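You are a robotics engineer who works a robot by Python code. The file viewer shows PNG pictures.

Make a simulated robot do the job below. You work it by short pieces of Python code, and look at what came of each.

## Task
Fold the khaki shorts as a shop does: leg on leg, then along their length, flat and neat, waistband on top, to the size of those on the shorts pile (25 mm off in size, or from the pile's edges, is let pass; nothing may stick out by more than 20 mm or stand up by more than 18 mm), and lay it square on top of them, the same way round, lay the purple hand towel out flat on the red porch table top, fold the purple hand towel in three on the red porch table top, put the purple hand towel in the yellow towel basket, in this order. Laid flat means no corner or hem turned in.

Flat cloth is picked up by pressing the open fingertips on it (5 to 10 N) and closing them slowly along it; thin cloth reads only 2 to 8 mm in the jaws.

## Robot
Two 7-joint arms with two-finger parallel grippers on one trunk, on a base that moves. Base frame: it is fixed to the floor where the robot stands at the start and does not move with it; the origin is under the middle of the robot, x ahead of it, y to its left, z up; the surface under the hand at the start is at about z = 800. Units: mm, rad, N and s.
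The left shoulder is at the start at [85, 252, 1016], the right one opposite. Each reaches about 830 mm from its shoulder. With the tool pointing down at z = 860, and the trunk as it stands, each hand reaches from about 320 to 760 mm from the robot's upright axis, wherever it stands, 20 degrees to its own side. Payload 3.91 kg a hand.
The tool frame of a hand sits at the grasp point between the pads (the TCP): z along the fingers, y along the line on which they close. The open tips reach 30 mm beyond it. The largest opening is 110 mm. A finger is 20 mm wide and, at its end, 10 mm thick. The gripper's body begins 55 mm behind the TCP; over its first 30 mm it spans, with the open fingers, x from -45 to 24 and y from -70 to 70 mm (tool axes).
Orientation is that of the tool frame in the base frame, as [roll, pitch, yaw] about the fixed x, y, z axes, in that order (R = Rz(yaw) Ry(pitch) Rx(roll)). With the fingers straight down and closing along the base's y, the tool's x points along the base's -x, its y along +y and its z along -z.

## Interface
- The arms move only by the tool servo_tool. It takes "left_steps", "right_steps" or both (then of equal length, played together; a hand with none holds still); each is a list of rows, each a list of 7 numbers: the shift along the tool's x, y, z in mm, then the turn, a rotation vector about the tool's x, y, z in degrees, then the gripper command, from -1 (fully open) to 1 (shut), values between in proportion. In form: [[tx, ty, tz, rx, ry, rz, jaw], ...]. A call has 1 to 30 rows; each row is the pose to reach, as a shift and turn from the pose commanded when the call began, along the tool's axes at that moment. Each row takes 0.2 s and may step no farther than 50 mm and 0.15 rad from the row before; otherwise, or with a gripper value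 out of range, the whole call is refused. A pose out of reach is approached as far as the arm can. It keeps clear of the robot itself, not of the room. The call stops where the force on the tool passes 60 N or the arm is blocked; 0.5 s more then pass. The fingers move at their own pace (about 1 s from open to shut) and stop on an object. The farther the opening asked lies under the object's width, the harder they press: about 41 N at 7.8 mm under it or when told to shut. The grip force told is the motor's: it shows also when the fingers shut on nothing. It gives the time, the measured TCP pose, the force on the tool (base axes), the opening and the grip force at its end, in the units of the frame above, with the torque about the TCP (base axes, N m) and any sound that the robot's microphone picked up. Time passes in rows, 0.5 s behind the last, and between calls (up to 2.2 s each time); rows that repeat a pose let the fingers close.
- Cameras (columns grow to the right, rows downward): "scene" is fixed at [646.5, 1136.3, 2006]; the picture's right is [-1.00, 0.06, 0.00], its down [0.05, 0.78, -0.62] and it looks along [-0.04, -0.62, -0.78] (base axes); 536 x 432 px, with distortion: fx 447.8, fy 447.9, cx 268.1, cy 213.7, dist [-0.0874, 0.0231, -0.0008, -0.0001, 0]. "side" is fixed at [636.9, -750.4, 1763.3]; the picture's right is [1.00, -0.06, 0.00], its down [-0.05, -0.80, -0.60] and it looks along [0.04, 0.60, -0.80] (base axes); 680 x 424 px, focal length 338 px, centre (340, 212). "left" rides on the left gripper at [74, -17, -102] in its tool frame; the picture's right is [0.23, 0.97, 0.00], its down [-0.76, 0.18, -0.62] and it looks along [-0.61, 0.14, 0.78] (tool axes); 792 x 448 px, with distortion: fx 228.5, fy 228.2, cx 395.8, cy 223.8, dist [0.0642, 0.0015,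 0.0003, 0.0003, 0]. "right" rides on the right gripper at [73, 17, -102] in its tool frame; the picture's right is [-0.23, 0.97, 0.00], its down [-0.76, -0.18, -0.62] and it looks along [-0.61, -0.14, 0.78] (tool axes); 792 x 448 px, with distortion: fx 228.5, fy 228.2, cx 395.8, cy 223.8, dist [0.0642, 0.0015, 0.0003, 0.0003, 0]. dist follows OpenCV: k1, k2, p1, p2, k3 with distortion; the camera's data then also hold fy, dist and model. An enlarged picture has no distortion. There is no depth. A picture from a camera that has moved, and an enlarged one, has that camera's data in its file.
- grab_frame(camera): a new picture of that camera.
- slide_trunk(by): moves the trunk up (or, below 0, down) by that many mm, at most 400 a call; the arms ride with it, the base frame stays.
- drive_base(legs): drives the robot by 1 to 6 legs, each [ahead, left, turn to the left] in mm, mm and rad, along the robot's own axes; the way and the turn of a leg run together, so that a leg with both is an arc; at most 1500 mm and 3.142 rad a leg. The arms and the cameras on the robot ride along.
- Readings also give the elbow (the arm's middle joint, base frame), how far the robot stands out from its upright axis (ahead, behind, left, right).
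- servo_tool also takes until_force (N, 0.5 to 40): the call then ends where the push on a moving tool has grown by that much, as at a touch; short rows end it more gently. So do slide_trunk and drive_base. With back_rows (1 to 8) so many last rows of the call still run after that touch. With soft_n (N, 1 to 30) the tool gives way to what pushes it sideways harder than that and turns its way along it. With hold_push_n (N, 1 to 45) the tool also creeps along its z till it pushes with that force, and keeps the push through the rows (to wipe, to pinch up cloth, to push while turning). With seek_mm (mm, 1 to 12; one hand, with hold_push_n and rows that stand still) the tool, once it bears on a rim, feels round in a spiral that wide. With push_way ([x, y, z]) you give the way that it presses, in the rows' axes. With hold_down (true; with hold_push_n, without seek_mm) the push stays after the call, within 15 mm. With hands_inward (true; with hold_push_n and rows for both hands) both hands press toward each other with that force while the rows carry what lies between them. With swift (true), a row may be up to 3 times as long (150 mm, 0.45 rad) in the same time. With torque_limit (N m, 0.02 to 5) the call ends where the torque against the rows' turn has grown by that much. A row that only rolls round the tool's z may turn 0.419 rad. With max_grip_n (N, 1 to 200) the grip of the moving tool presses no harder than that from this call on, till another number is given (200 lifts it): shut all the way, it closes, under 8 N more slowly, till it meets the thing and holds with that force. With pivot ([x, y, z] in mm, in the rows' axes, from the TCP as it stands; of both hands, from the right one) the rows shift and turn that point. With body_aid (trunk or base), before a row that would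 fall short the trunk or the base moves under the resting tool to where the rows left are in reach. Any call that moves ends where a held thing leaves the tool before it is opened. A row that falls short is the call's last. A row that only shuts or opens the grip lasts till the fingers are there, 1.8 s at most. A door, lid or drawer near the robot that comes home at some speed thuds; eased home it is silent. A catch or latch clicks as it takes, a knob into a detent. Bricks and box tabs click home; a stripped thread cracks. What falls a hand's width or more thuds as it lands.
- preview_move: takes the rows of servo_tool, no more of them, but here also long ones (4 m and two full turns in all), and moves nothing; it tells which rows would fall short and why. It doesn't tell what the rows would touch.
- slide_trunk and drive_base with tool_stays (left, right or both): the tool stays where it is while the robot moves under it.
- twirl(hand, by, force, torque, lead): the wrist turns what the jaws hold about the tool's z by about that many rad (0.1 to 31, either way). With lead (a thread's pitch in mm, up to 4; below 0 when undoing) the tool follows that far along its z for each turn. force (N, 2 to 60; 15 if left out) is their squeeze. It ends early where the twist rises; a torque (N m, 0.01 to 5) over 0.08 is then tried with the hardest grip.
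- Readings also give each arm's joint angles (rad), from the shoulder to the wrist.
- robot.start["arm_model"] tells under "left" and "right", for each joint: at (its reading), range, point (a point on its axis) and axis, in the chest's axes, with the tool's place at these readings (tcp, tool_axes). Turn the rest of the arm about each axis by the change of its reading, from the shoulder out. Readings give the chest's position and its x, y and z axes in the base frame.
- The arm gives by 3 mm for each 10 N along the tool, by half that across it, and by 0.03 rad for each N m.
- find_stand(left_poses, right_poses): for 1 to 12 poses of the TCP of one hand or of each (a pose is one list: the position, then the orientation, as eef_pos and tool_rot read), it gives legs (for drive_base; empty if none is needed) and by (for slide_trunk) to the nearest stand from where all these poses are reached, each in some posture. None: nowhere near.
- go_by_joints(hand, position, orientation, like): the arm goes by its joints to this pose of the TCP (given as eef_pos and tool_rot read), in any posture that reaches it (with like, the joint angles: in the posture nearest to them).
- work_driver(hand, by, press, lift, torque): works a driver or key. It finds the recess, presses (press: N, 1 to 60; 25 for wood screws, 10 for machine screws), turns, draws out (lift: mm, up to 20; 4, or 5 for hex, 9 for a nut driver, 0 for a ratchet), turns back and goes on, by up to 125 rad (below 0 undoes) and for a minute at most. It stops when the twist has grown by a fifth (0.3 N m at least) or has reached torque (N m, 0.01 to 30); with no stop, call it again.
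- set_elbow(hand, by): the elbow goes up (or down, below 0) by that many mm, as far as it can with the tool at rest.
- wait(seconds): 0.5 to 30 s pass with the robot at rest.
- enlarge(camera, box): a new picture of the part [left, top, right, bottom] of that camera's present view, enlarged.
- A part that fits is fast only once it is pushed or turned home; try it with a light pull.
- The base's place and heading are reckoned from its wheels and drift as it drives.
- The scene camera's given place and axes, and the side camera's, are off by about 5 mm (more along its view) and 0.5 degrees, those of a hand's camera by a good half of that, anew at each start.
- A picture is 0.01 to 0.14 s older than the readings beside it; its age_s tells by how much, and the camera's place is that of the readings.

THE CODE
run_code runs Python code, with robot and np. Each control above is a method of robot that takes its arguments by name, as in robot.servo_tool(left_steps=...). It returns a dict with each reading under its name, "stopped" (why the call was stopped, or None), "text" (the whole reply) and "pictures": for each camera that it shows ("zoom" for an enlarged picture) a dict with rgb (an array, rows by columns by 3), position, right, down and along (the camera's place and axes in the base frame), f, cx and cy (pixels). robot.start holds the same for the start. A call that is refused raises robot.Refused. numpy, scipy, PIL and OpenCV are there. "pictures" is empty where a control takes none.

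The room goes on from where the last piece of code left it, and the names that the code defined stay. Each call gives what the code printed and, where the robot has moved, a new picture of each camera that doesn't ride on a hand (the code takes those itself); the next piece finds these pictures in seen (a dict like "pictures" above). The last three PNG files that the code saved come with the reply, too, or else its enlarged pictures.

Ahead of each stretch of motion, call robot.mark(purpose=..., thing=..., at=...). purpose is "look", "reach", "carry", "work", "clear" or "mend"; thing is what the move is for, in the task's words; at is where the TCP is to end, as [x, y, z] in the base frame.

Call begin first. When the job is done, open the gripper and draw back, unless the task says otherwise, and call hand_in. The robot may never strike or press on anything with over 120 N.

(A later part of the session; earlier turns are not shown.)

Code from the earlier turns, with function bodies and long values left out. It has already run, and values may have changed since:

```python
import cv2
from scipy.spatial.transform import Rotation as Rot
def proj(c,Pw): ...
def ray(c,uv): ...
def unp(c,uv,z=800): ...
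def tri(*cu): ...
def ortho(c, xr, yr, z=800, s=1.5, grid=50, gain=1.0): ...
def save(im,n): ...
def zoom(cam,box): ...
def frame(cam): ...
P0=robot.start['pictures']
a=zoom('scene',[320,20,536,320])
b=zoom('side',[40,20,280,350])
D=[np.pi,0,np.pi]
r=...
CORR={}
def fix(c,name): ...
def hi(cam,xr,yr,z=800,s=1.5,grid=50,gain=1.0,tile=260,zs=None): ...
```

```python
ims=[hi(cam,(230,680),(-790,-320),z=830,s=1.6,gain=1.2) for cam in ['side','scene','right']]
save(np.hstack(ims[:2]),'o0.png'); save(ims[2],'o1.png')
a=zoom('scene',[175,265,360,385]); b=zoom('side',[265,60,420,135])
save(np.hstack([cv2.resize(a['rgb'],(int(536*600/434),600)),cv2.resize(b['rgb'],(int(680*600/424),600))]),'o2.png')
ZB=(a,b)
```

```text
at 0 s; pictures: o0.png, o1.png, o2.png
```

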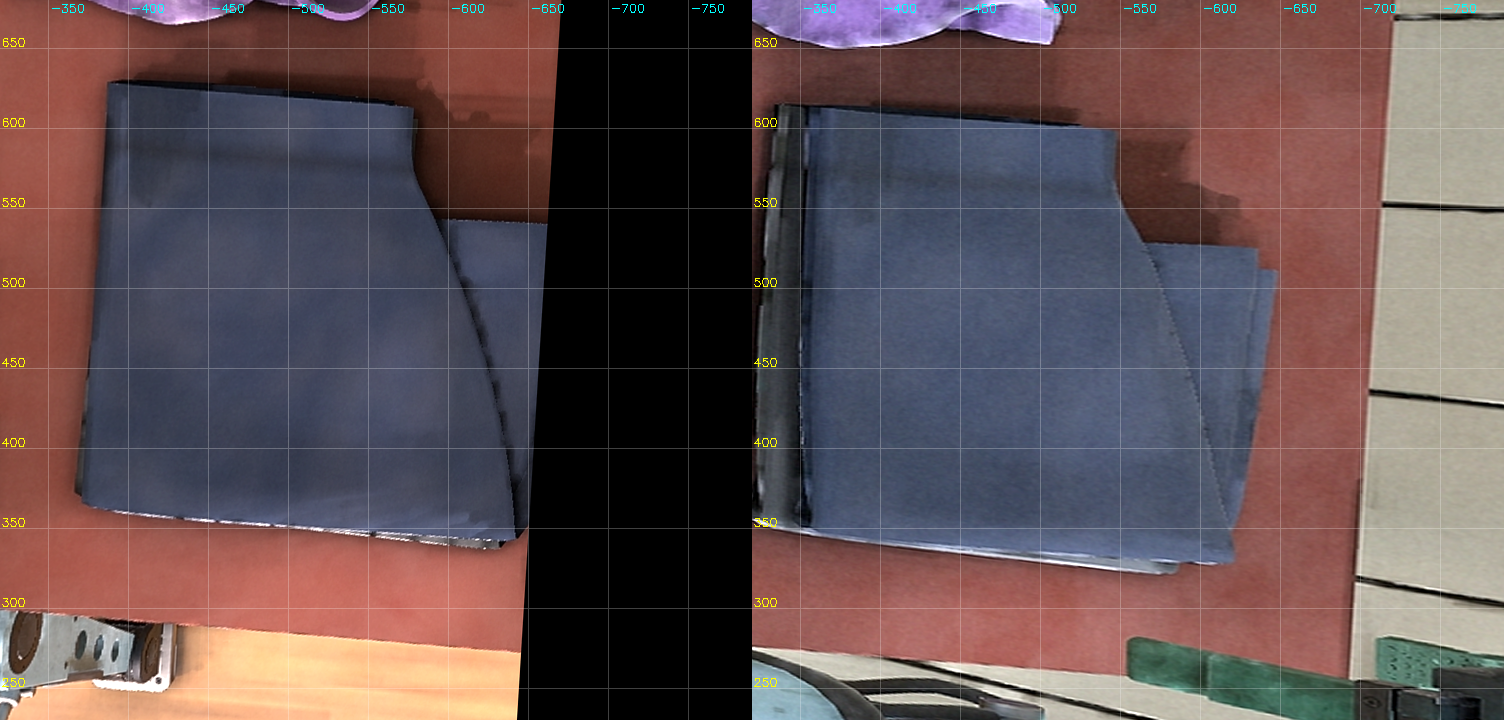

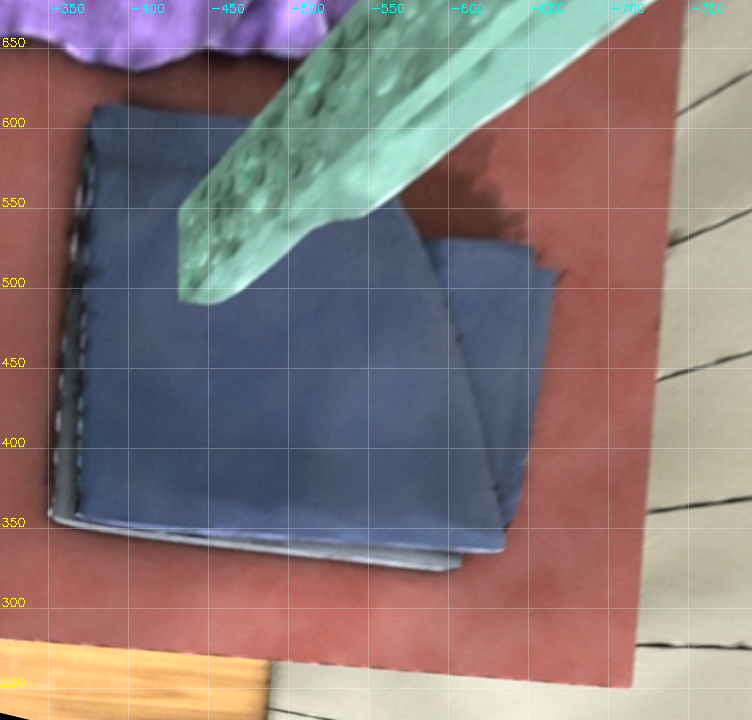

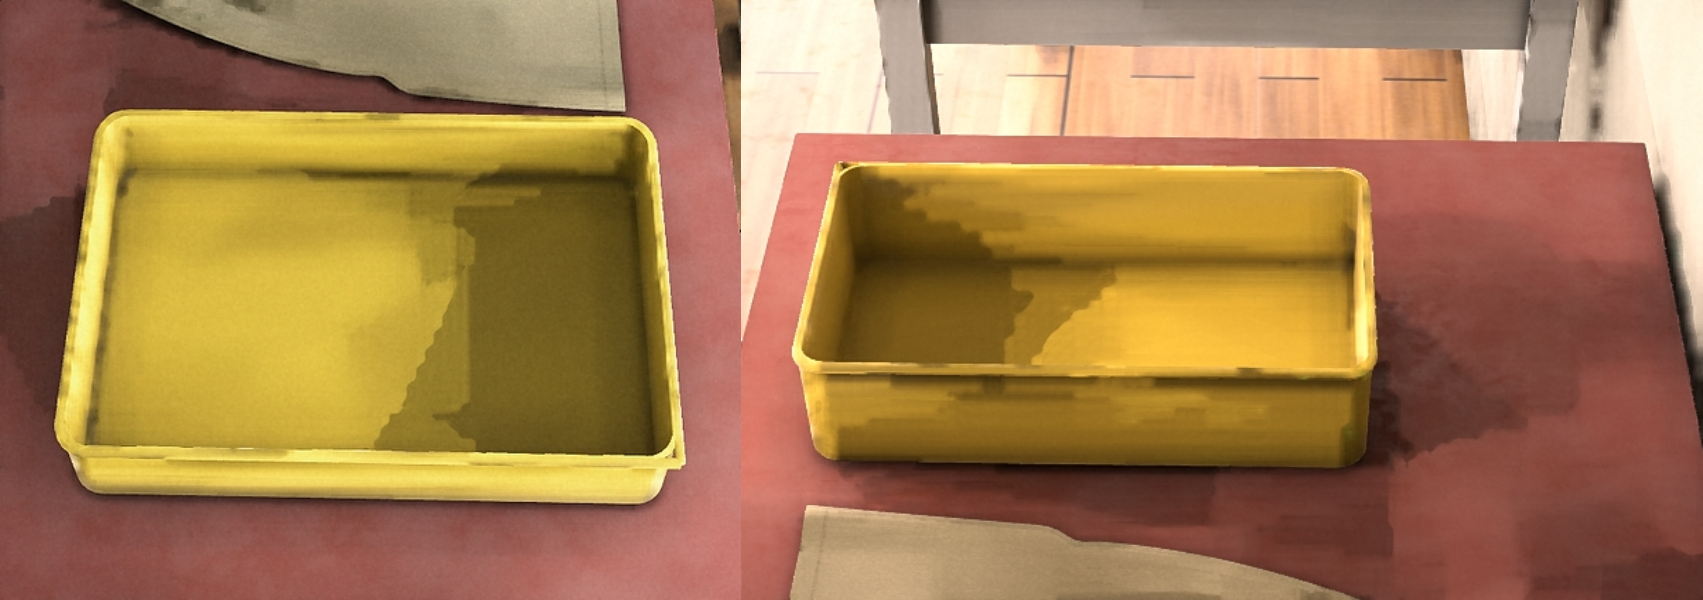

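```python
from scipy.optimize import least_squares
obs=[]
def add(cam,name,u,v,x1,y1,z,s=1.6):
    obs.append((cam,name,np.array([x1-v/s,y1-u/s,z])))
for n,(u,v) in dict(WL=(307,37),WR=(949,90),cross=(627,161),crotch=(598,527),HLo=(60,789),HLi=(520,824),HRi=(628,834),HRo=(1076,872)).items(): add('side',n,u,v,920,480,800)
for n,(u,v) in dict(WL=(317,66),WR=(940,117),cross=(612,189),crotch=(583,556),HLo=(62,820),HLi=(509,853),HRi=(615,861),HRo=(1073,899)).items(): add('scene',n,u,v,920,480,800)
for n,(u,v) in dict(crotch=(612,153),HLo=(76,410),HLi=(532,451),HRi=(641,459),HRo=(1100,494)).items(): add('left',n,u,v,680,480,800)
for n,(u,v) in dict(crotch=(606,160),HLi=(529,451),HRi=(635,460),HRo=(1081,494)).items(): add('right',n,u,v,680,480,800)
for n,(u,v) in dict(PWR=(412,107),PFR=(515,538),PWL=(110,83),PFL=(86,506)).items(): add('side',n,u,v,680,-320,830)
for n,(u,v) in dict(PWR=(1116,130),PFR=(1234,561),PH1=(1257,248),PH2=(1277,270),PWL=(815,109),PFL=(812,532)).items(): add('scene',n,u-752,v,680,-320,830)
for n,(u,v) in dict(PFR=(503,549),PH1=(536,247),PH2=(559,272),TC=(633,687),PWL=(97,104),PFL=(84,517)).items(): add('right',n,u,v,680,-320,830)
names=sorted({o[1] for o in obs if sum(p[1]==o[1] for p in obs)>1}); cams=['side','scene','left','right']
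def res(p):
    r=[]
    for i,cn in enumerate(cams):
        sp,sr=(5,np.radians(.5)) if i<2 else (4,np.radians(.4))
        r+=list(p[6*i:6*i+3]/sp)+list(p[6*i+3:6*i+6]/sr)
    X=p[24:].reshape(-1,3)
    for cn,n,w in obs:
        if n not in names: continue
        i=cams.index(cn);c=P0[cn]
        d=w-c['position'];d=Rot.from_rotvec(p[6*i+3:6*i+6]).apply(d/np.linalg.norm(d))
        r+=list(np.cross(X[names.index(n)]-c['position']-p[6*i:6*i+3],d)/(3 if n in('PWL','PFL') else 1.2))
    for n in ('HLi','HRi','HLo','HRo'): r.append((X[names.index(n),2]-804)/3)
    return np.array(r)
p0=np.concatenate([np.zeros(24)]+[[o[2] for o in obs if o[1]==n][0] for n in names])
S=least_squares(res,p0,x_scale='jac');p=S.x
for i,cn in enumerate(cams): print(cn,p[6*i:6*i+3].round(1),np.degrees(p[6*i+3:6*i+6]).round(2))
F={n:p[24:].reshape(-1,3)[i] for i,n in enumerate(names)}
for n in F: print(n,F[n].round(1))
print(np.abs(S.fun[24:]).max())
CORR['side']=(p[0:3],p[3:6]);CORR['scene']=(p[6:9],p[9:12])
a,b=fix(ZB[0],'scene'),fix(ZB[1],'side')
ka=600/434;kb=600/424
for n,ua,ub in [('rim near-left',(685,467),(838,162)),('rim near-right',(648,121),(797,362)),('rim far-right',(104,115),(1372,372)),('rim far-left',(62,445),(1366,172))]:
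    print(n,tri((a,(ua[0]/ka,ua[1]/ka)),(b,((ub[0]-741)/kb,ub[1]/kb))))
sc,sd=fix(P0['scene'],'scene'),fix(P0['side'],'side')
for uv in [(183,61),(335,62),(372,430),(92,430)]: print('table',unp(sc,uv).round())
for uv in [(274,71),(411,72),(183,423),(472,423)]: print('table',unp(sd,uv).round())
print('wall foot',unp(sc,(520,147),0),unp(sc,(350,147),0))
def aty(c,uv,y):
    d=ray(c,uv);return (c['position']+d*(y-c['position'][1])/d[1]).round()
print('knee',aty(sc,(381,263),140),'hip',aty(sc,(475,219),150),'toe',unp(sc,(368,298),0).round(),'chest',aty(sc,(393,152),180),aty(sc,(465,121),180),aty(sc,(500,195),180),aty(sc,(445,218),180))
```

```text
side [-0.8 -0.5  1.9] [-0.03  0.13  0.22]
scene [ 1.9 -3.5 -2.4] [-0.27 -0.4   0.04]
left [0.  4.1 0. ] [0.29 0.01 0.28]
right [-0.7 -1.5  4.5] [ 0.2  -0.05  0.06]
HLi [398.1 153.5 801.5]
HLo [420.  435.6 805.6]
HRi [392.7  86.1 801.4]
HRo [ 370.6 -195.9  805.2]
PFL [ 357.6 -374.2  827.4]
PFR [ 338.1 -643.2  824.9]
PH1 [ 534.5 -671.6  817.5]
PH2 [ 520.2 -690.6  813.6]
PWL [ 623.5 -385.5  821.7]
PWR [ 609.4 -576.7  821.3]
WL [887.8 277.9 810.3]
WR [ 857.6 -116.1  805.3]
cross [813.  87. 802.]
crotch [583.6 105.3 800.6]
0.8752126414481912
rim near-left (array([437.00972628, 742.87476108, 882.04940226]), [2.1, 2.1])
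rim near-right (array([421.43209293, 491.6765931 , 883.55268118]), [1.8, 1.8])
rim far-right (array([816.62235525, 460.01076196, 880.42770071]), [1.4, 1.4])
rim far-left (array([835.99325624, 704.07498027, 881.49724598]), [3.2, 3.2])
table [ 959. -811.  800.]
table [ 227. -750.  800.]
table [380. 882. 800.]
table [1091.  844.  800.]
table [384. 924. 800.]
table [1099.  870.  800.]
table [ 257. -643.  800.]
table [ 959. -683.  800.]
wall foot [-1.14711450e+03 -9.44517459e+02 -2.27373675e-13] [    3.09130526 -1005.14033992     0.        ]
knee [123. 140. 399.] hip [-184.  150.  688.] toe [102.  94.   0.] chest [ 227.  180. 1083.] [  40.  180. 1194.] [-202.  180.  859.] [-38. 180. 744.]
at 0 s; pictures: none, as the robot has not moved
```

```python
from scipy.spatial.transform import Slerp
import time
ST=dict(robot.start)
R0=np.diag([-1.,1,-1])
def Rz(a): return Rot.from_euler('z',a,degrees=True).as_matrix()
def Rv(v): return Rot.from_rotvec(np.array(v,float),degrees=True).as_matrix()
def T(yaw=0,lean=0,leandir=0):
    # fingers down, yawed; then the hand's back leans by lean degrees toward heading leandir
    ax=np.array([-np.sin(np.radians(leandir)),np.cos(np.radians(leandir)),0])
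    return Rv(ax*lean)@Rz(yaw)@R0
def pose(h,s=None):
    s=s or ST
    return np.array(s[h+'_eef_pos'],float),Rot.from_euler('xyz',s[h+'_tool_rot']).as_matrix()
def jaw(w): return float(np.clip(1-w/55,-1,1))
def mkrows(p0,Ra,L):
    return [[float(a) for a in list(Ra.T@(np.array(p)-p0))+list(Rot.from_matrix(Ra.T@R).as_rotvec(degrees=True))+[jaw(w)]] for p,R,w in L]
def tip2tcp(t,R): return np.array(t,float)-30*R[:,2]
def base(s=None): return np.array((s or ST)['robot x, y, heading'],float)
def asif(stand,p,R):
    b=base();Q=Rz(np.degrees(b[2])-stand[2])
    return Q@(np.array(p,float)-[stand[0],stand[1],0])+[b[0],b[1],0],Q@R
def prev(L=None,Rr=None):
    kw={}
    if L: kw['left_steps']=mkrows(*pose('left'),L)
    if Rr: kw['right_steps']=mkrows(*pose('right'),Rr)
    return robot.preview_move(**kw)
# own kinematics
AM=robot.start['arm_model']
def fk(h,q,s=None):
    m=AM[h];R=np.eye(3);t=np.zeros(3);pts=[];axs=[]
    for i in range(7):
        a=np.array(m['axis'][i]);pt=np.array(m['point'][i])
        pts.append(R@pt+t);axs.append(R@a)
        Ri=Rot.from_rotvec(a/np.linalg.norm(a)*(q[i]-m['at'][i])).as_matrix()
        t=t+R@(pt-Ri@pt);R=R@Ri
    return R@np.array(m['tcp'])+t,R@np.array(m['tool_axes']).T,np.array(pts),np.array(axs)
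def chest(s=None):
    s=s or ST
    return np.array(s['chest position']),np.array(s['chest axes']).T
cp,cR=chest()
for h in('left','right'):
    p_,R_,pts,_=fk(h,ST[h+'_joint angles']);print(cp+cR@p_,(cR@R_).round(2),(pts@cR.T+cp).round())
t0=time.time()
st=(130,0,45)
def A(st,t,R,w): 
    p,R=asif(st,tip2tcp(t,R),R);return (p,R,w)
r=prev([A(st,(445,415,900),T(90),50),A(st,(445,415,800),T(90),50)],[A(st,(860,262,900),T(90),50),A(st,(860,262,800),T(90),50)])
print(r.keys(),r['text'],time.time()-t0)
```

```text
[ 349.91994293  100.72221582 1072.48701812] [[-1.    0.01  0.01]
 [ 0.01  1.   -0.  ]
 [-0.01 -0.   -1.  ]] [[  85.  182. 1016.]
 [  85.  252. 1016.]
 [ 159.  303. 1059.]
 [ 341.  397. 1174.]
 [ 360.  304. 1214.]
 [ 349.  101. 1263.]
 [ 349.  101. 1207.]]
[ 366.21965849 -225.81074836 1138.30257514] [[-1.  0.  0.]
 [ 0.  1. -0.]
 [-0. -0. -1.]] [[  85. -182. 1016.]
 [  85. -252. 1016.]
 [ 135. -326. 1060.]
 [ 267. -478. 1181.]
 [ 312. -407. 1241.]
 [ 366. -225. 1328.]
 [ 366. -225. 1273.]]
dict_keys(['stopped', 'text', 'right hand would fall short', 'pictures']) right hand would fall short: row 1, 2 (row 1: joint 7 at its end (1 is at the shoulder); short by 134.0 mm and 0.262 rad; another posture of the arm reaches the last pose; with body_aid the robot looks for a place from which the rows are in reach) 0.09984922409057617
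at 0 s; pictures: scene, side
```

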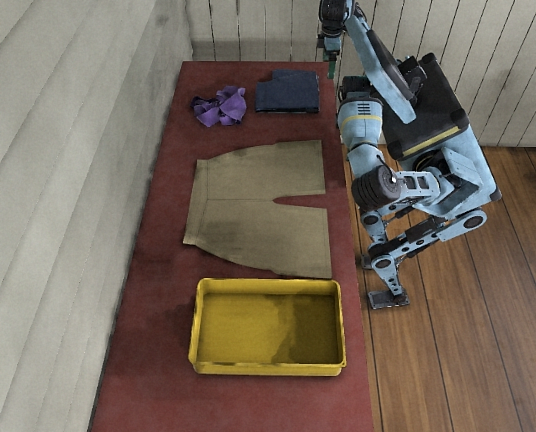

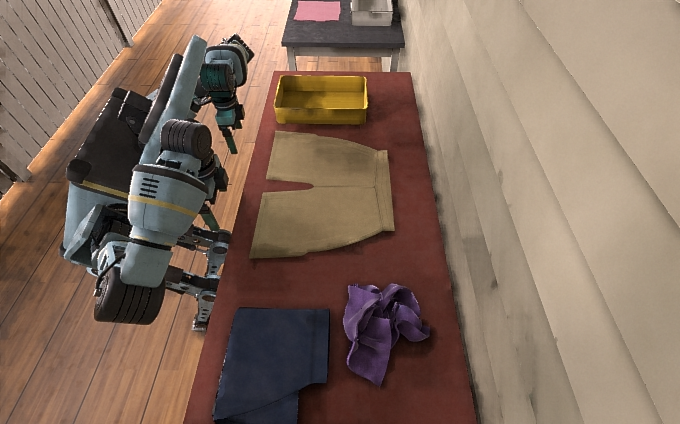

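```python
for w in (150,180,210):
    print(w,aty(sc,(465,121),w),aty(sd,(70,172),-w),aty(sc,(500,195),w),aty(sd,(65,255),-w))
O=np.array([395.4,119.8,0]);TH=-4.66
def SW(u,v,z): return O+Rz(TH)@np.array([u,v,0])+[0,0,z]
def ik(h,p,R,q0,cp,cR,it=40):
    m=AM[h];lo,hi_=np.array(m['range']).T;q=np.array(q0,float)
    p=cR.T@(p-cp);R=cR.T@R
    for k in range(it):
        pp,RR,pts,axs=fk(h,q)
        e=np.r_[p-pp,200*Rot.from_matrix(R@RR.T).as_rotvec()]
        if np.linalg.norm(e)<1.0: return q,True
        J=np.vstack([np.cross(axs,pp-pts).T,200*axs.T])
        for _ in range(3):
            dq=J.T@np.linalg.solve(J@J.T+100*np.eye(6),e)
            bad=((q<=lo+.03)&(dq<0))|((q>=hi_-.03)&(dq>0))
            if not bad.any(): break
            J[:,bad]=0
        dq*=min(1,.3/np.abs(dq).max());q=np.clip(q+dq,lo+.02,hi_-.02)
    return q,False
def ok(r): return not any('fall short' in k and r[k] for k in r if k not in('text',))and 'would fall short' not in r['text']
def foldpath(u,r,yaw,l0,l1,a0,a1,n=4,w=0):
    L=[]
    for a in np.linspace(a0,a1,n):
        lean=l0+(l1-l0)*a/180
        R=T(yaw+TH,lean,90+TH)
        L.append((SW(u,r*np.cos(np.radians(a)),802+.8*r*np.sin(np.radians(a))),R,w))
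    return L
def edge(y): return 227+(y+750)*153/1632
out=[]
t0=time.time()
for far,hds in (('right',(0,15,30,45)),('left',(-10,-25,-40,-55))):
  for hd in hds:
    for y in range(-300,600,100):
        cl=40+ 180*abs(np.sin(np.radians(hd+5)))+60
        st=(edge(y)-cl,y,hd); line=f'{far} hd {hd} st {np.round(st[:2])}: '
        for nm,h,u,r in(('far',far,420,190),('near','left' if far=='right' else 'right',50,297)):
            s=''
            for a in (0,45,90,135,180):
                t,R,w=foldpath(u,r,90 if h=='left' else -90,0,-45,a,a,1)[0]
                p,R=asif(st,tip2tcp(t,R),R); wr=p-190*R[:,2]
                sh=np.array([85,252 if h=='left' else -252,1016])
                s+=' %3d'%np.linalg.norm(wr-sh) if nm=='far' else ' (%3d,%4d)'%(wr[0],wr[1])
            line+=s+' |'
        print(line)
```

```text
8.]
180 [  40.  180. 1194.] [  52. -180. 1208.] [-202.  180.  859.] [-183. -180.  856.]
210 [  59.  210. 1220.] [  83. -210. 1238.] [-175.  210.  895.] [-140. -210.  904.]
right hd 0 st [ 153. -300.]:  1019 942 809 681 627 | (315, 713) (305, 583) (286, 333) (266,  86) (257, -33) |
right hd 0 st [ 163. -200.]:  933 860 737 622 578 | (306, 613) (296, 483) (277, 233) (257, -13) (248,-133) |
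right hd 0 st [ 172. -100.]:  851 783 672 574 543 | (297, 513) (287, 383) (268, 133) (248,-114) (239,-233) |
right hd 0 st [182.   0.]:  774 712 617 541 526 | (288, 413) (278, 283) (259,  33) (239,-214) (230,-334) |
right hd 0 st [191. 100.]:  702 649 574 526 527 | (279, 313) (269, 183) (250, -66) (231,-314) (221,-434) |
right hd 0 st [200. 200.]:  638 596 546 530 547 | (270, 213) (260,  83) (241,-166) (222,-414) (212,-534) |
right hd 0 st [210. 300.]:  584 556 536 552 584 | (261, 113) (251, -16) (232,-266) (213,-514) (203,-634) |
right hd 0 st [219. 400.]:  544 532 545 590 635 | (252,  13) (242,-116) (223,-366) (204,-614) (194,-734) |
right hd 0 st [228. 500.]:  520 527 572 643 697 | (243, -86) (233,-216) (214,-466) (195,-714) (185,-834) |
right hd 15 st [ 108. -300.]:  985 908 777 650 598 | (533, 596) (490, 473) (406, 236) (324,   3) (284,-110) |
right hd 15 st [ 117. -200.]:  900 828 706 594 553 | (499, 502) (455, 379) (372, 142) (289, -91) (249,-204) |
right hd 15 st [ 126. -100.]:  818 751 643 549 522 | (464, 407) (421, 285) (337,  48) (255,-185) (215,-299) |
right hd 15 st [136.   0.]:  741 681 590 521 510 | (430, 313) (386, 190) (303, -45) (220,-279) (180,-393) |
right hd 15 st [145. 100.]:  671 620 551 511 518 | (395, 219) (352,  96) (268,-140) (186,-374) (146,-487) |
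right hd 15 st [154. 200.]:  608 570 528 521 544 | (360, 124) (317,   2) (234,-234) (151,-468) (111,-581) |
right hd 15 st [164. 300.]:  557 534 524 549 586 | (326,  30) (283, -91) (199,-328) (117,-562) ( 77,-676) |
right hd 15 st [173. 400.]:  521 515 539 593 642 | (291, -63) (248,-186) (165,-423) ( 82,-657) ( 42,-770) |
right hd 15 st [183. 500.]:  502 516 571 650 707 | (257,-158) (214,-280) (130,-517) ( 47,-751) (  7,-864) |
right hd 30 st [  66. -300.]:  942 867 739 618 570 | (706, 417) (632, 310) (490, 103) (350,-101) (282,-200) |
right hd 30 st [  75. -200.]:  858 788 671 566 530 | (648, 335) (574, 228) (432,  21) (292,-183) (224,-282) |
right hd 30 st [  85. -100.]:  778 714 611 528 508 | (590, 253) (517, 146) (374, -60) (234,-265) (166,-364) |
right hd 30 st [94.  0.]:  703 647 564 508 504 | (532, 171) (459,  64) (317,-142) (176,-347) (108,-446) |
right hd 30 st [103. 100.]:  636 590 532 507 521 | (474,  89) (401, -17) (259,-225) (119,-429) ( 51,-528) |
right hd 30 st [113. 200.]:  578 545 517 525 555 | (417,   7) (343, -99) (201,-307) ( 61,-511) ( -6,-611) |
right hd 30 st [122. 300.]:  532 516 522 561 605 | (359, -74) (285,-182) (143,-389) (  3,-593) (-64,-693) |
right hd 30 st [132. 400.]:  503 506 545 612 666 | (301,-157) (228,-264) ( 86,-471) (-54,-676) (-122,-775) |
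right hd 30 st [141. 500.]:  493 516 585 674 735 | (243,-239) (170,-346) ( 28,-553) (-112,-758) (-180,-857) |
right hd 45 st [  31. -300.]:  894 822 699 587 546 | (814, 197) (716, 112) (525, -50) (336,-212) (245,-290) |
right hd 45 st [  41. -200.]:  812 745 636 543 516 | (737, 132) (639,  48) (448,-115) (259,-276) (168,-354) |
right hd 45 st [  50. -100.]:  735 675 583 515 504 | (660,  68) (561, -16) (371,-179) (182,-340) ( 91,-419) |
right hd 45 st [59.  0.]:  664 614 544 505 512 | (583,   4) (484, -80) (293,-243) (105,-405) ( 14,-483) |
right hd 45 st [ 69. 100.]:  602 563 522 515 539 | (506, -60) (407,-144) (216,-308) ( 28,-469) (-62,-547) |
right hd 45 st [ 78. 200.]:  551 527 518 544 582 | (429,-124) (330,-209) (139,-372) (-48,-534) (-140,-612) |
right hd 45 st [ 88. 300.]:  514 509 533 589 639 | (352,-189) (253,-273) ( 62,-437) (-125,-598) (-217,-676) |
right hd 45 st [ 97. 400.]:  496 510 566 647 705 | (275,-253) (176,-338) (-14,-501) (-202,-662) (-294,-741) |
right hd 45 st [106. 500.]:  497 531 614 714 778 | (198,-317) ( 99,-402) (-91,-565) (-279,-727) (-371,-805) |
left hd -10 st [ 153. -300.]:  647 604 550 529 544 | (186, 756) (199, 627) (223, 377) (248, 130) (259,  10) |
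left hd -10 st [ 163. -200.]:  592 562 538 549 579 | (195, 656) (208, 527) (232, 277) (256,  30) (268, -89) |
left hd -10 st [ 172. -100.]:  550 536 544 585 628 | (204, 556) (216, 427) (241, 177) (265, -69) (276,-189) |
left hd -10 st [182.   0.]:  523 528 568 635 688 | (212, 456) (225, 327) (249,  77) (273,-169) (285,-289) |
left hd -10 st [191. 100.]:  515 539 608 696 757 | (221, 356) (233, 227) (258, -22) (282,-269) (293,-389) |
left hd -10 st [200. 200.]:  527 568 661 766 832 | (229, 256) (242, 127) (266,-122) (290,-369) (302,-489) |
left hd -10 st [210. 300.]:  557 612 724 842 912 | (238, 156) (250,  27) (275,-222) (299,-469) (310,-589) |
left hd -10 st [219. 400.]:  602 668 794 922 996 | (246,  56) (259, -72) (283,-322) (307,-569) (319,-689) |
left hd -10 st [228. 500.]:  659 734 871 1006 1083 | (255, -43) (267,-172) (292,-423) (316,-669) (327,-789) |
left hd -25 st [ 108. -300.]:  661 612 547 513 522 | ( 26, 798) ( 71, 676) (160, 441) (247, 209) (289,  96) |
left hd -25 st [ 117. -200.]:  601 564 527 525 551 | ( 60, 703) (106, 582) (194, 347) (281, 114) (323,   2) |
left hd -25 st [ 126. -100.]:  552 531 526 556 595 | ( 94, 609) (140, 487) (228, 252) (315,  20) (357, -92) |
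left hd -25 st [136.   0.]:  518 515 544 602 652 | (128, 515) (174, 393) (262, 158) (349, -74) (392,-186) |
left hd -25 st [145. 100.]:  502 519 578 661 719 | (162, 420) (208, 298) (296,  63) (384,-168) (426,-281) |
left hd -25 st [154. 200.]:  506 541 627 728 793 | (197, 326) (242, 204) (330, -30) (418,-262) (460,-375) |
left hd -25 st [164. 300.]:  530 581 688 803 872 | (231, 231) (276, 110) (365,-125) (452,-357) (494,-470) |
left hd -25 st [173. 400.]:  570 634 757 882 955 | (265, 137) (310,  15) (399,-219) (486,-451) (528,-564) |
left hd -25 st [183. 500.]:  624 697 832 966 1042 | (299,  42) (345, -78) (433,-314) (520,-546) (562,-658) |
left hd -40 st [  66. -300.]:  692 638 559 507 507 | (-149, 804) (-73, 698) ( 72, 494) (216, 292) (286, 194) |
left hd -40 st [  75. -200.]:  626 582 529 510 527 | (-91, 721) (-16, 616) (129, 411) (274, 210) (344, 112) |
left hd -40 st [  85. -100.]:  570 540 518 531 564 | (-34, 639) ( 41, 533) (187, 329) (331, 127) (401,  29) |
left hd -40 st [94.  0.]:  527 515 525 570 615 | ( 23, 557) ( 98, 451) (244, 247) (389,  45) (459, -52) |
left hd -40 st [103. 100.]:  501 508 552 623 678 | ( 80, 474) (156, 369) (302, 164) (446, -37) (516,-134) |
left hd -40 st [113. 200.]:  495 521 594 686 748 | (137, 392) (213, 286) (359,  82) (503,-119) (573,-217) |
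left hd -40 st [122. 300.]:  508 552 649 758 825 | (195, 309) (270, 204) (417,   0) (561,-201) (631,-299) |
left hd -40 st [132. 400.]:  541 598 714 835 907 | (252, 227) (328, 121) (474, -82) (618,-284) (688,-382) |
left hd -40 st [141. 500.]:  588 657 787 917 992 | (310, 145) (385,  39) (531,-164) (676,-366) (746,-464) |
left hd -55 st [  31. -300.]:  738 678 586 516 505 | (-332, 766) (-231, 683) (-37, 524) (153, 366) (246, 290) |
left hd -55 st [  41. -200.]:  667 616 546 506 512 | (-255, 701) (-155, 618) ( 38, 459) (230, 301) (323, 225) |
left hd -55 st [  50. -100.]:  604 565 523 516 539 | (-178, 636) (-78, 554) (115, 394) (307, 237) (400, 160) |
left hd -55 st [59.  0.]:  553 529 519 544 582 | (-101, 571) ( -1, 489) (192, 329) (384, 172) (477,  95) |
left hd -55 st [ 69. 100.]:  516 510 533 588 637 | (-25, 507) ( 75, 424) (269, 265) (460, 107) (553,  31) |
left hd -55 st [ 78. 200.]:  497 511 566 645 703 | ( 51, 442) (151, 359) (346, 200) (537,  42) (630, -33) |
left hd -55 st [ 88. 300.]:  498 531 613 712 776 | (128, 377) (228, 295) (422, 135) (614, -21) (707, -98) |
left hd -55 st [ 97. 400.]:  519 568 673 786 855 | (205, 313) (305, 230) (499,  70) (691, -86) (784,-163) |
left hd -55 st [106. 500.]:  557 619 741 865 938 | (282, 248) (382, 165) (576,   6) (768,-151) (860,-227) |
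at 0 s; pictures: none, as the robot has not moved
```

```python
def sim(h,L,q0=None):
    cp,cR=chest();q=np.array(q0 if q0 is not None else ST[h+'_joint angles']);o=[]
    for p,R,w in L:
        q,k=ik(h,p,R,q,cp,cR,80);o.append((k,q.round(2)))
    return o
def nearP(v,z,lean,u=50): return (SW(u,v,z),T(90+TH,lean,270+TH),0)
def farP(v,z,lean,u=420): return (SW(u,v,z),T(55,lean,235),0)
for S1,S2 in [((100,30,45),(30,-330,45)),((100,0,45),(10,-380,45)),((110,30,35),(40,-350,35)),((90,30,55),(10,-380,55))]:
    Ln=[(S1,nearP(297,900,0)),(S1,nearP(297,800,0)),(S1,nearP(200,980,10)),(S2,nearP(-160,980,10)),(S2,nearP(-297,820,45))]
    Lf=[(S1,farP(190,900,10)),(S1,farP(190,800,10)),(S1,farP(170,890,10)),(S2,farP(-170,890,10)),(S2,farP(-190,820,45))]
    Ln=[A(s,*x) for s,x in Ln];Lf=[A(s,*x) for s,x in Lf]
    print(S1,S2,[x[0].round() for x in Ln],[x[0].round() for x in Lf],prev(Ln,Lf)['text'],sep='\n')
```

```text
(100, 30, 45)
(30, -330, 45)
[array([534.,  11., 930.]), array([534.,  11., 830.]), array([ 456.,  -55., 1010.]), array([ 486.,  -83., 1010.]), array([ 369., -183.,  841.])]
[array([ 688., -340.,  930.]), array([ 688., -340.,  830.]), array([ 673., -353.,  920.]), array([ 718., -368.,  920.]), array([ 687., -384.,  841.])]
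left hand would fall short: row 5 (row 5: the arm would meet the robot's body; short by 173.0 mm and 0.471 rad; no clear posture reaches the last pose from here; it does with the base -141.0 mm ahead and -141.0 to the left; with body_aid the robot looks for a place from which the rows are in reach)
right hand would fall short: row 4 (row 4: joint 7 at its end (1 is at the shoulder); short by 24.0 mm and 0.0 rad; another posture of the arm reaches the last pose; with body_aid the robot looks for a place from which the rows are in reach)
(100, 0, 45)
(10, -380, 45)
[array([555.,  33., 930.]), array([555.,  33., 830.]), array([ 477.,  -34., 1010.]), array([ 535.,  -62., 1010.]), array([ 419., -161.,  841.])]
[array([ 709., -319.,  930.]), array([ 709., -319.,  830.]), array([ 694., -332.,  920.]), array([ 767., -347.,  920.]), array([ 736., -363.,  841.])]
left hand would fall short: row 5 (row 5: the arm would meet the robot's body; short by 155.0 mm and 0.419 rad; no clear posture reaches the last pose from here; it does with the base -141.0 mm ahead and -141.0 to the left; it does with the tool turned by [-0.436, 0.105, -0.262] rad about the base axes; with body_aid the robot looks for a place from which the rows are in reach)
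right hand would fall short: row 4, 5 (row 4: joint 7 at its end (1 is at the shoulder); short by 58.0 mm and 0.0 rad; another posture of the arm reaches the last pose; with body_aid the robot looks for a place from which the rows are in reach)
(110, 30, 35)
(40, -350, 35)
[array([515., 109., 930.]), array([515., 109., 830.]), array([ 450.,   30., 1010.]), array([ 496.,   24., 1010.]), array([399., -94., 841.])]
[array([ 728., -210.,  930.]), array([ 728., -210.,  830.]), array([ 716., -226.,  920.]), array([ 774., -216.,  920.]), array([ 746., -237.,  841.])]
left hand would fall short: row 5 (row 5: the arm would meet the robot's body; short by 80.0 mm and 0.209 rad; no clear posture reaches the last pose from here; it does with the base -71.0 mm ahead and -71.0 to the left; it does with the tool turned by [-0.454, 0.035, -0.262] rad about the base axes; with body_aid the robot looks for a place from which the rows are in reach)
right hand would fall short: row 1, 2, 4, 5 (row 1: joint 7 at its end (1 is at the shoulder); short by 12.0 mm and 0.017 rad; another posture of the arm reaches the last pose; with body_aid the robot looks for a place from which the rows are in reach)
(90, 30, 55)
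(10, -380, 55)
[array([533., -89., 930.]), array([533., -89., 830.]), array([ 445., -141., 1010.]), array([ 516., -153., 1010.]), array([ 385., -231.,  841.])]
[array([ 624., -462.,  930.]), array([ 624., -462.,  830.]), array([ 607., -472.,  920.]), array([ 695., -474.,  920.]), array([ 662., -484.,  841.])]
left hand would fall short: row 3, 4, 5 (row 3: the arm would meet the robot's body; short by 68.0 mm and 0.052 rad; no clear posture reaches the last pose from here; it does with the base -141.0 mm ahead and -141.0 to the left; with body_aid the robot looks for a place from which the rows are in reach)
right hand would fall short: row 4, 5 (row 4: joint 7 at its end (1 is at the shoulder); short by 36.0 mm and 0.0 rad; another posture of the arm reaches the last pose; with body_aid the robot looks for a place from which the rows are in reach)
at 0 s; pictures: scene, side
```

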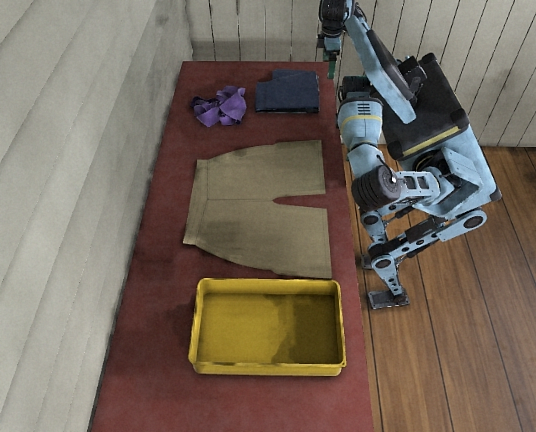

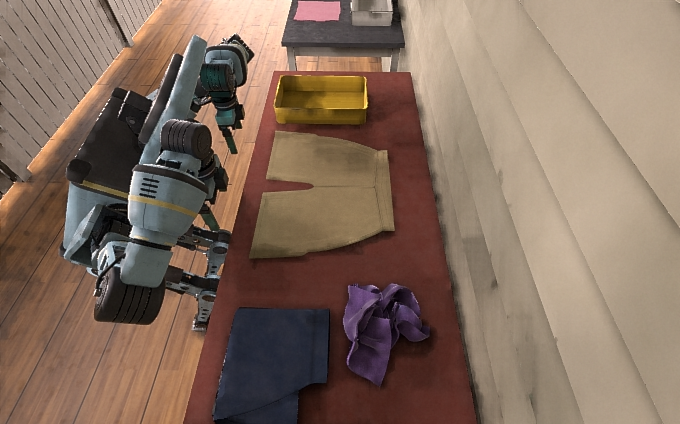

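```python
def short(r):
    return [k[0]+':'+str(r[k])[:70] for k in r if 'fall short' in k]
def prev1(h,L):
    r=prev(L,None) if h=='left' else prev(None,L)
    return short(r)
t0=time.time()
dv=Rz(TH)@np.array([0,-330,0])
for hd in (25,35,45):
  for y1 in (-100,-30,40,110):
    x1=edge(y1)-55-180*np.sin(np.radians(hd+5))
    S1=(x1,y1,hd);S2=(x1+dv[0],y1+dv[1],hd)
    s=''
    for ln in (0,20,35,45):
        Ln=[(S1,nearP(297,900,0,60)),(S1,nearP(297,800,0,60)),(S1,nearP(190,990,0,60)),(S2,nearP(-297,820,ln,60))]
        s+=' n%d%s'%(ln,'-' if prev1('left',[A(s_,*x) for s_,x in Ln]) else '+')
    for yw in (25,-95,-125):
      for l0 in (0,20,35):
        ld=180+yw if yw>0 else 360+yw
        f=lambda v,z,l:(SW(410,v,z),T(yw,l,ld),0)
        Lf=[(S1,(SW(410,195,900),T(yw/2+hd/2,l0,ld),0)),(S1,f(195,900,l0)),(S1,f(195,800,l0)),(S1,f(165,900,l0)),(S2,f(-195,820,45))]
        s+=' f%d/%d%s'%(yw,l0,'-' if prev1('right',[A(s_,*x) for s_,x in Lf]) else '+')
    print(hd,round(x1),y1,s)
print(time.time()-t0)
```

```text
25 143 -100  n0+ n20+ n35+ n45+ f25/0- f25/20- f25/35- f-95/0- f-95/20- f-95/35- f-125/0- f-125/20- f-125/35-
25 150 -30  n0+ n20+ n35+ n45- f25/0- f25/20- f25/35+ f-95/0- f-95/20- f-95/35+ f-125/0- f-125/20+ f-125/35+
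25 156 40  n0+ n20+ n35- n45- f25/0- f25/20+ f25/35+ f-95/0- f-95/20+ f-95/35+ f-125/0- f-125/20+ f-125/35+
25 163 110  n0+ n20- n35- n45- f25/0+ f25/20+ f25/35+ f-95/0+ f-95/20+ f-95/35+ f-125/0+ f-125/20+ f-125/35+
35 117 -100  n0+ n20+ n35+ n45+ f25/0- f25/20- f25/35+ f-95/0- f-95/20- f-95/35+ f-125/0- f-125/20- f-125/35+
35 124 -30  n0+ n20+ n35- n45- f25/0- f25/20+ f25/35+ f-95/0- f-95/20+ f-95/35+ f-125/0- f-125/20+ f-125/35+
35 130 40  n0+ n20- n35- n45- f25/0+ f25/20+ f25/35+ f-95/0+ f-95/20+ f-95/35+ f-125/0+ f-125/20+ f-125/35+
35 137 110  n0- n20- n35- n45- f25/0+ f25/20+ f25/35+ f-95/0+ f-95/20+ f-95/35+ f-125/0+ f-125/20+ f-125/35+
45 95 -100  n0+ n20+ n35- n45- f25/0- f25/20+ f25/35+ f-95/0- f-95/20- f-95/35+ f-125/0- f-125/20+ f-125/35+
45 102 -30  n0+ n20- n35- n45- f25/0- f25/20+ f25/35+ f-95/0- f-95/20+ f-95/35+ f-125/0- f-125/20+ f-125/35+
45 108 40  n0- n20- n35- n45- f25/0+ f25/20+ f25/35+ f-95/0+ f-95/20+ f-95/35+ f-125/0+ f-125/20+ f-125/35+
45 115 110  n0- n20- n35- n45- f25/0+ f25/20+ f25/35+ f-95/0+ f-95/20+ f-95/35+ f-125/0+ f-125/20+ f-125/35+
19.864241123199463
at 0 s; pictures: scene, side
```

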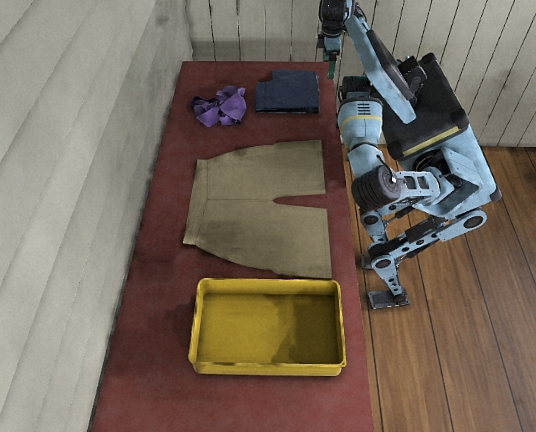

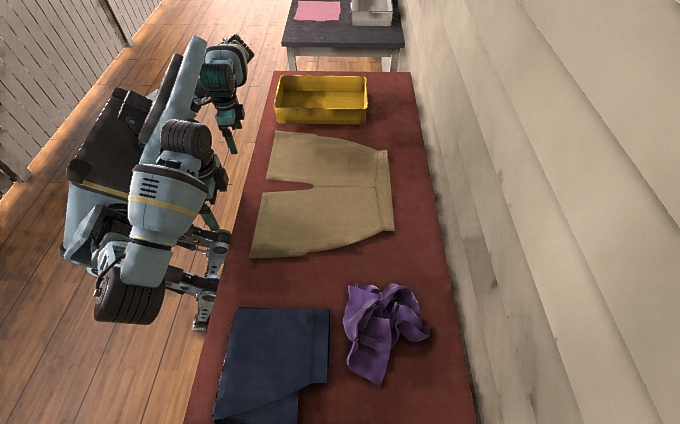

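```python
for hd in (-15,-30,-45):
  for y1 in (350,430,510,590):
    x1=edge(y1)-55-180*np.sin(np.radians(abs(hd+5)))-(130 if hd>-20 else 40 if hd>-40 else 0)
    S1=(x1,y1,hd);S2=(x1+dv[0],y1+dv[1],hd)
    s=''
    for ln in (0,45):
        f=lambda v,z,l:(SW(60,v,z),T(-95,l,265),0)
        Ln=[(S1,f(297,900,0)),(S1,f(297,800,0)),(S1,f(190,990,0)),(S2,f(-297,820,ln))]
        s+=' n%d%s'%(ln,'-' if prev1('right',[A(s_,*x) for s_,x in Ln]) else '+')
    for yw in (85,55,-20):
      for l0,l1 in ((0,0),(20,0),(35,0),(35,35)):
        ld=90+(yw-90) if yw>0 else 160
        if yw>0: ld=yw
        f=lambda v,z,l:(SW(410,v,z),T(yw,l,ld),0)
        Lf=[(S1,f(195,900,l0)),(S1,f(195,800,l0)),(S1,f(165,900,l0)),(S2,f(-195,820,l1))]
        s+=' f%d/%d/%d%s'%(yw,l0,l1,'-' if prev1('left',[A(s_,*x) for s_,x in Lf]) else '+')
    print(hd,round(x1),y1,s)
```

```text
-15 114 350  n0- n45- f85/0/0- f85/20/0- f85/35/0- f85/35/35+ f55/0/0- f55/20/0- f55/35/0- f55/35/35- f-20/0/0- f-20/20/0- f-20/35/0- f-20/35/35+
-15 121 430  n0- n45- f85/0/0- f85/20/0- f85/35/0- f85/35/35+ f55/0/0- f55/20/0- f55/35/0- f55/35/35- f-20/0/0- f-20/20/0- f-20/35/0- f-20/35/35+
-15 129 510  n0- n45- f85/0/0- f85/20/0- f85/35/0- f85/35/35- f55/0/0- f55/20/0- f55/35/0- f55/35/35- f-20/0/0- f-20/20/0- f-20/35/0- f-20/35/35-
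-15 136 590  n0+ n45+ f85/0/0- f85/20/0- f85/35/0- f85/35/35- f55/0/0- f55/20/0- f55/35/0- f55/35/35- f-20/0/0- f-20/20/0- f-20/35/0- f-20/35/35-
-30 159 350  n0- n45- f85/0/0+ f85/20/0+ f85/35/0+ f85/35/35+ f55/0/0+ f55/20/0+ f55/35/0+ f55/35/35+ f-20/0/0+ f-20/20/0+ f-20/35/0+ f-20/35/35+
-30 167 430  n0- n45- f85/0/0+ f85/20/0+ f85/35/0+ f85/35/35+ f55/0/0+ f55/20/0+ f55/35/0+ f55/35/35+ f-20/0/0+ f-20/20/0+ f-20/35/0+ f-20/35/35+
-30 174 510  n0- n45- f85/0/0+ f85/20/0+ f85/35/0+ f85/35/35+ f55/0/0+ f55/20/0+ f55/35/0+ f55/35/35+ f-20/0/0+ f-20/20/0+ f-20/35/0+ f-20/35/35+
-30 182 590  n0- n45- f85/0/0- f85/20/0- f85/35/0- f85/35/35+ f55/0/0- f55/20/0- f55/35/0- f55/35/35- f-20/0/0- f-20/20/0- f-20/35/0- f-20/35/35+
-45 159 350  n0- n45- f85/0/0+ f85/20/0+ f85/35/0+ f85/35/35+ f55/0/0+ f55/20/0+ f55/35/0+ f55/35/35+ f-20/0/0+ f-20/20/0+ f-20/35/0+ f-20/35/35+
-45 167 430  n0- n45- f85/0/0+ f85/20/0+ f85/35/0+ f85/35/35+ f55/0/0+ f55/20/0+ f55/35/0+ f55/35/35+ f-20/0/0+ f-20/20/0+ f-20/35/0+ f-20/35/35+
-45 174 510  n0- n45- f85/0/0+ f85/20/0+ f85/35/0+ f85/35/35+ f55/0/0+ f55/20/0+ f55/35/0+ f55/35/35+ f-20/0/0+ f-20/20/0+ f-20/35/0+ f-20/35/35+
-45 182 590  n0- n45- f85/0/0+ f85/20/0+ f85/35/0+ f85/35/35+ f55/0/0+ f55/20/0+ f55/35/0+ f55/35/35+ f-20/0/0+ f-20/20/0+ f-20/35/0+ f-20/35/35+
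at 0 s; pictures: scene, side
```

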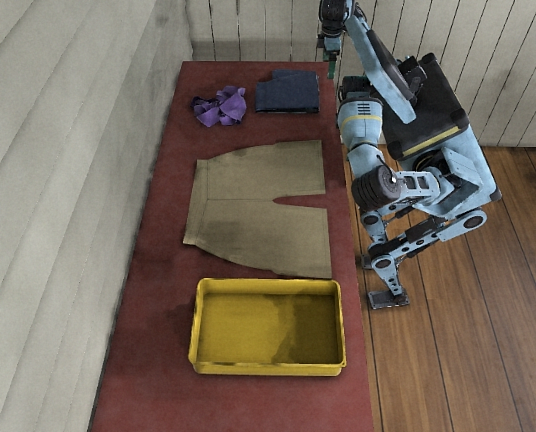

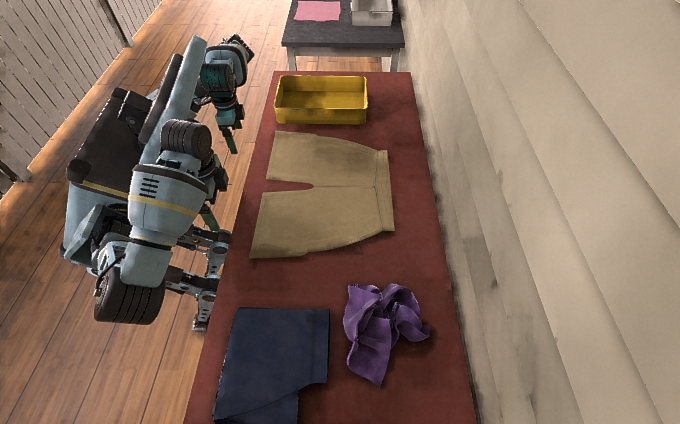

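```python
from scipy.interpolate import PchipInterpolator
def upd(r):
    global ST
    for k,v in r.items():
        if k not in('text','pictures'): ST[k]=v
    return r
def tip(h):
    p,R=pose(h);return p+30*R[:,2]
def rep(r=None,hs=('left','right')):
    if r is not None:
        if r.get('stopped'): print('STOPPED',r['stopped'])
        for k in r:
            if k not in robot.start and k not in('pictures','text'): print('  *',k,r[k])
    for h in hs:
        print(h,'tip',tip(h).round(1),'F',ST[h+'_force'],'w',ST[h+'_gripper_width'],'g',ST[h+'_finger_force'],'q',np.round(ST[h+'_joint angles'],2).tolist(),'elb',np.round(ST[h+'_elbow']).tolist())
    print('base',ST['robot x, y, heading'],'t',ST['time_s'],'chest',ST['chest position'])
CW={'left':110.,'right':110.}
def plan(W,step=38,rot=0.125,ease=True,start=None):
    # W: hand -> list of (tip,R,width); gives hand -> list of (tcp,R,width) rows on a smooth path
    K={}
    for h,L in W.items():
        s0=start[h] if start else (tip(h),pose(h)[1],CW[h])
        K[h]=[s0]+[(np.array(t,float),R,w) for t,R,w in L]
    n=len(next(iter(K.values())));d=[]
    for i in range(n-1):
        d.append(max([.3]+[max(np.linalg.norm(tip2tcp(*k[i+1][:2])-tip2tcp(*k[i][:2]))/step,np.linalg.norm(k[i+1][0]-k[i][0])/step,Rot.from_matrix(k[i][1].T@k[i+1][1]).magnitude()/rot) for k in K.values()]))
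    tt=np.r_[0,np.cumsum(d)];N=max(1,int(np.ceil(tt[-1]))+(2 if ease and tt[-1]>1.5 else 0))
    while True:
        v=np.ones(N)
        if ease and N>=4: v[0]=.5;v[-1]=.3;v[-2]=.7
        s=np.minimum(np.cumsum(v)/v.sum()*tt[-1],tt[-1]);out={};good=True
        for h,k in K.items():
            Pp=PchipInterpolator(tt,np.array([a[0] for a in k]))(s)
            Rr=Slerp(tt,Rot.from_matrix([a[1] for a in k]))(s).as_matrix()
            Ww=np.interp(s,tt,[a[2] for a in k])
            out[h]=[(tip2tcp(p,R),R,w) for p,R,w in zip(Pp,Rr,Ww)]
            pp=np.array([tip2tcp(*k[0][:2])]+[a[0] for a in out[h]])
            rr=Rot.from_matrix([k[0][1]]+[a[1] for a in out[h]])
            if np.linalg.norm(np.diff(pp,axis=0),axis=1).max()>48 or (rr[:-1].inv()*rr[1:]).magnitude().max()>.145: good=False
        if good: return out
        N+=1
def play(rows,check=True,**kw):
    n=len(next(iter(rows.values())));nc=int(np.ceil(n/30));m=int(np.ceil(n/nc));r=None
    for i in range(0,n,m):
        a={h+'_steps':mkrows(*pose(h),L[i:i+m]) for h,L in rows.items()}
        if check:
            pv=robot.preview_move(**a)
            if short(pv): print('NOT RUN',pv['text']);raise RuntimeError('preview')
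        r=upd(robot.servo_tool(**a,**kw))
        for h,L in rows.items(): CW[h]=L[min(i+m,n)-1][2]
        if r.get('stopped'): break
    return r
def move(left=None,right=None,step=38,rot=.125,ease=True,check=True,**kw):
    W={h:L for h,L in(('left',left),('right',right)) if L}
    return play(plan(W,step,rot,ease),check,**kw)
def leg_to(x,y,hd):
    b=base();th=np.radians(hd)-b[2];d=(Rz(-np.degrees(b[2]))@np.array([x-b[0],y-b[1],0]))[:2]
    if abs(th)>1e-3: d=np.linalg.solve(np.array([[np.sin(th),-(1-np.cos(th))],[1-np.cos(th),np.sin(th)]])/th,d)
    return [float(d[0]),float(d[1]),float(th)]
def mark(p,t,at): robot.mark(purpose=p,thing=t,at=[float(a) for a in at])
S1=(138,70,30)
RN=T(90+TH);RF=T(-115,5,245)
Ln=[A(S1,SW(47,296,900),RN,50),A(S1,SW(47,296,800),RN,50)]
Lf=[A(S1,SW(380,100,980),T(-45,5,245),50),A(S1,SW(437,180,900),RF,50),A(S1,SW(437,180,800),RF,50)]
print(prev([Ln[0]]+Ln,Lf)['text'])
save(zoom('left',[520,90,792,240])['rgb'],'a.png')
```

```text
every row is in reach
at 0 s; pictures: scene, side, a.png
```

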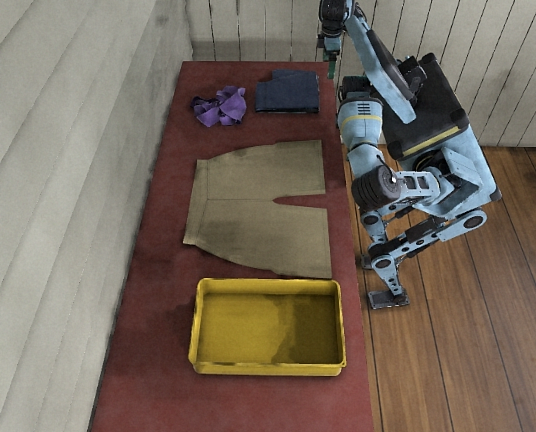

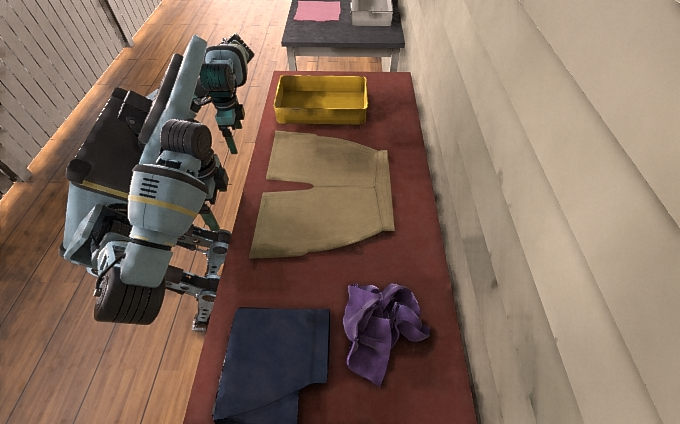

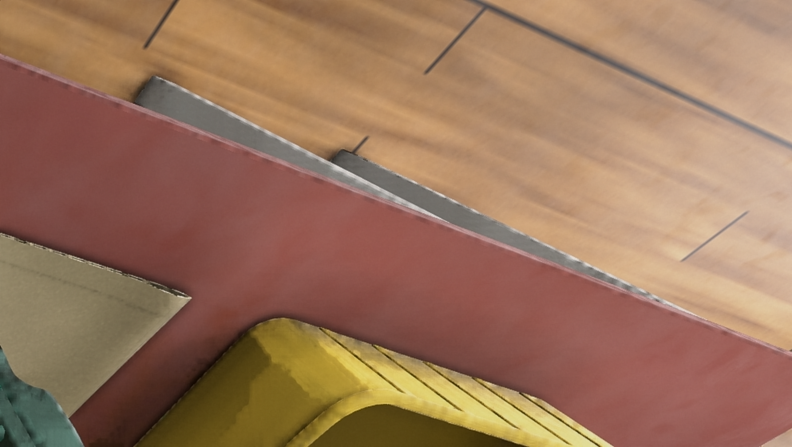

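```python
mark('reach','khaki shorts',SW(47,296,870))
r=upd(robot.drive_base(legs=[leg_to(*S1)]));rep(r)
if not r['stopped']:
    tN=SW(47,296,840);tF=SW(437,180,840)
    pl,pr=tip('left'),tip('right')
    r=move(left=[(pl*.55+tN*.45+[0,0,10],T(55),80),(tN+[0,0,45],RN,50),(tN,RN,50)],
           right=[(pr*.5+tF*.5+[0,0,10],T(-42,3,245),80),(tF+[0,0,45],T(-108,5,245),50),(tF,RF,50)])
    rep(r)
    save(np.vstack([frame('left')['rgb'],frame('right')['rgb']]),'a.png')
```

```text
left tip [ 386.4  333.  1042.7] F [0.0, 0.2, 0.1] w 110.0 g 0.0 q [2.7, 0.54, -1.32, 2.02, 2.22, -1.8, 1.62] elb [230.0, 584.0, 1174.0]
right tip [ 564.2   58.7 1108. ] F [0.0, -0.3, 0.1] w 110.0 g 0.0 q [2.9, 0.83, -1.42, 1.9, -0.83, 2.01, -1.86] elb [605.0, -209.0, 1182.0]
base [133.3, 68.3, 0.524] t 2.2 chest [193.2, 104.5, 1027.7]
  * left joints allow a turn about the tool's z of [5.236, -0.698]
  * right joints allow a turn about the tool's z of [3.316, -2.793]
left tip [466.5 410.6 839.7] F [0.0, -0.1, 0.1] w 49.3 g 0.1 q [2.44, 0.62, -1.74, 2.0, 1.76, -1.48, 2.32] elb [239.0, 617.0, 1085.0]
right tip [845.4 263.7 839.9] F [-0.1, -0.3, 0.1] w 49.0 g 0.0 q [2.37, 0.26, -1.91, 0.76, -1.23, 1.43, -0.15] elb [644.0, 7.0, 1068.0]
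base [133.4, 68.4, 0.526] t 7.4 chest [193.4, 104.6, 1026.9]
at 7 s; pictures: scene, side, a.png
```

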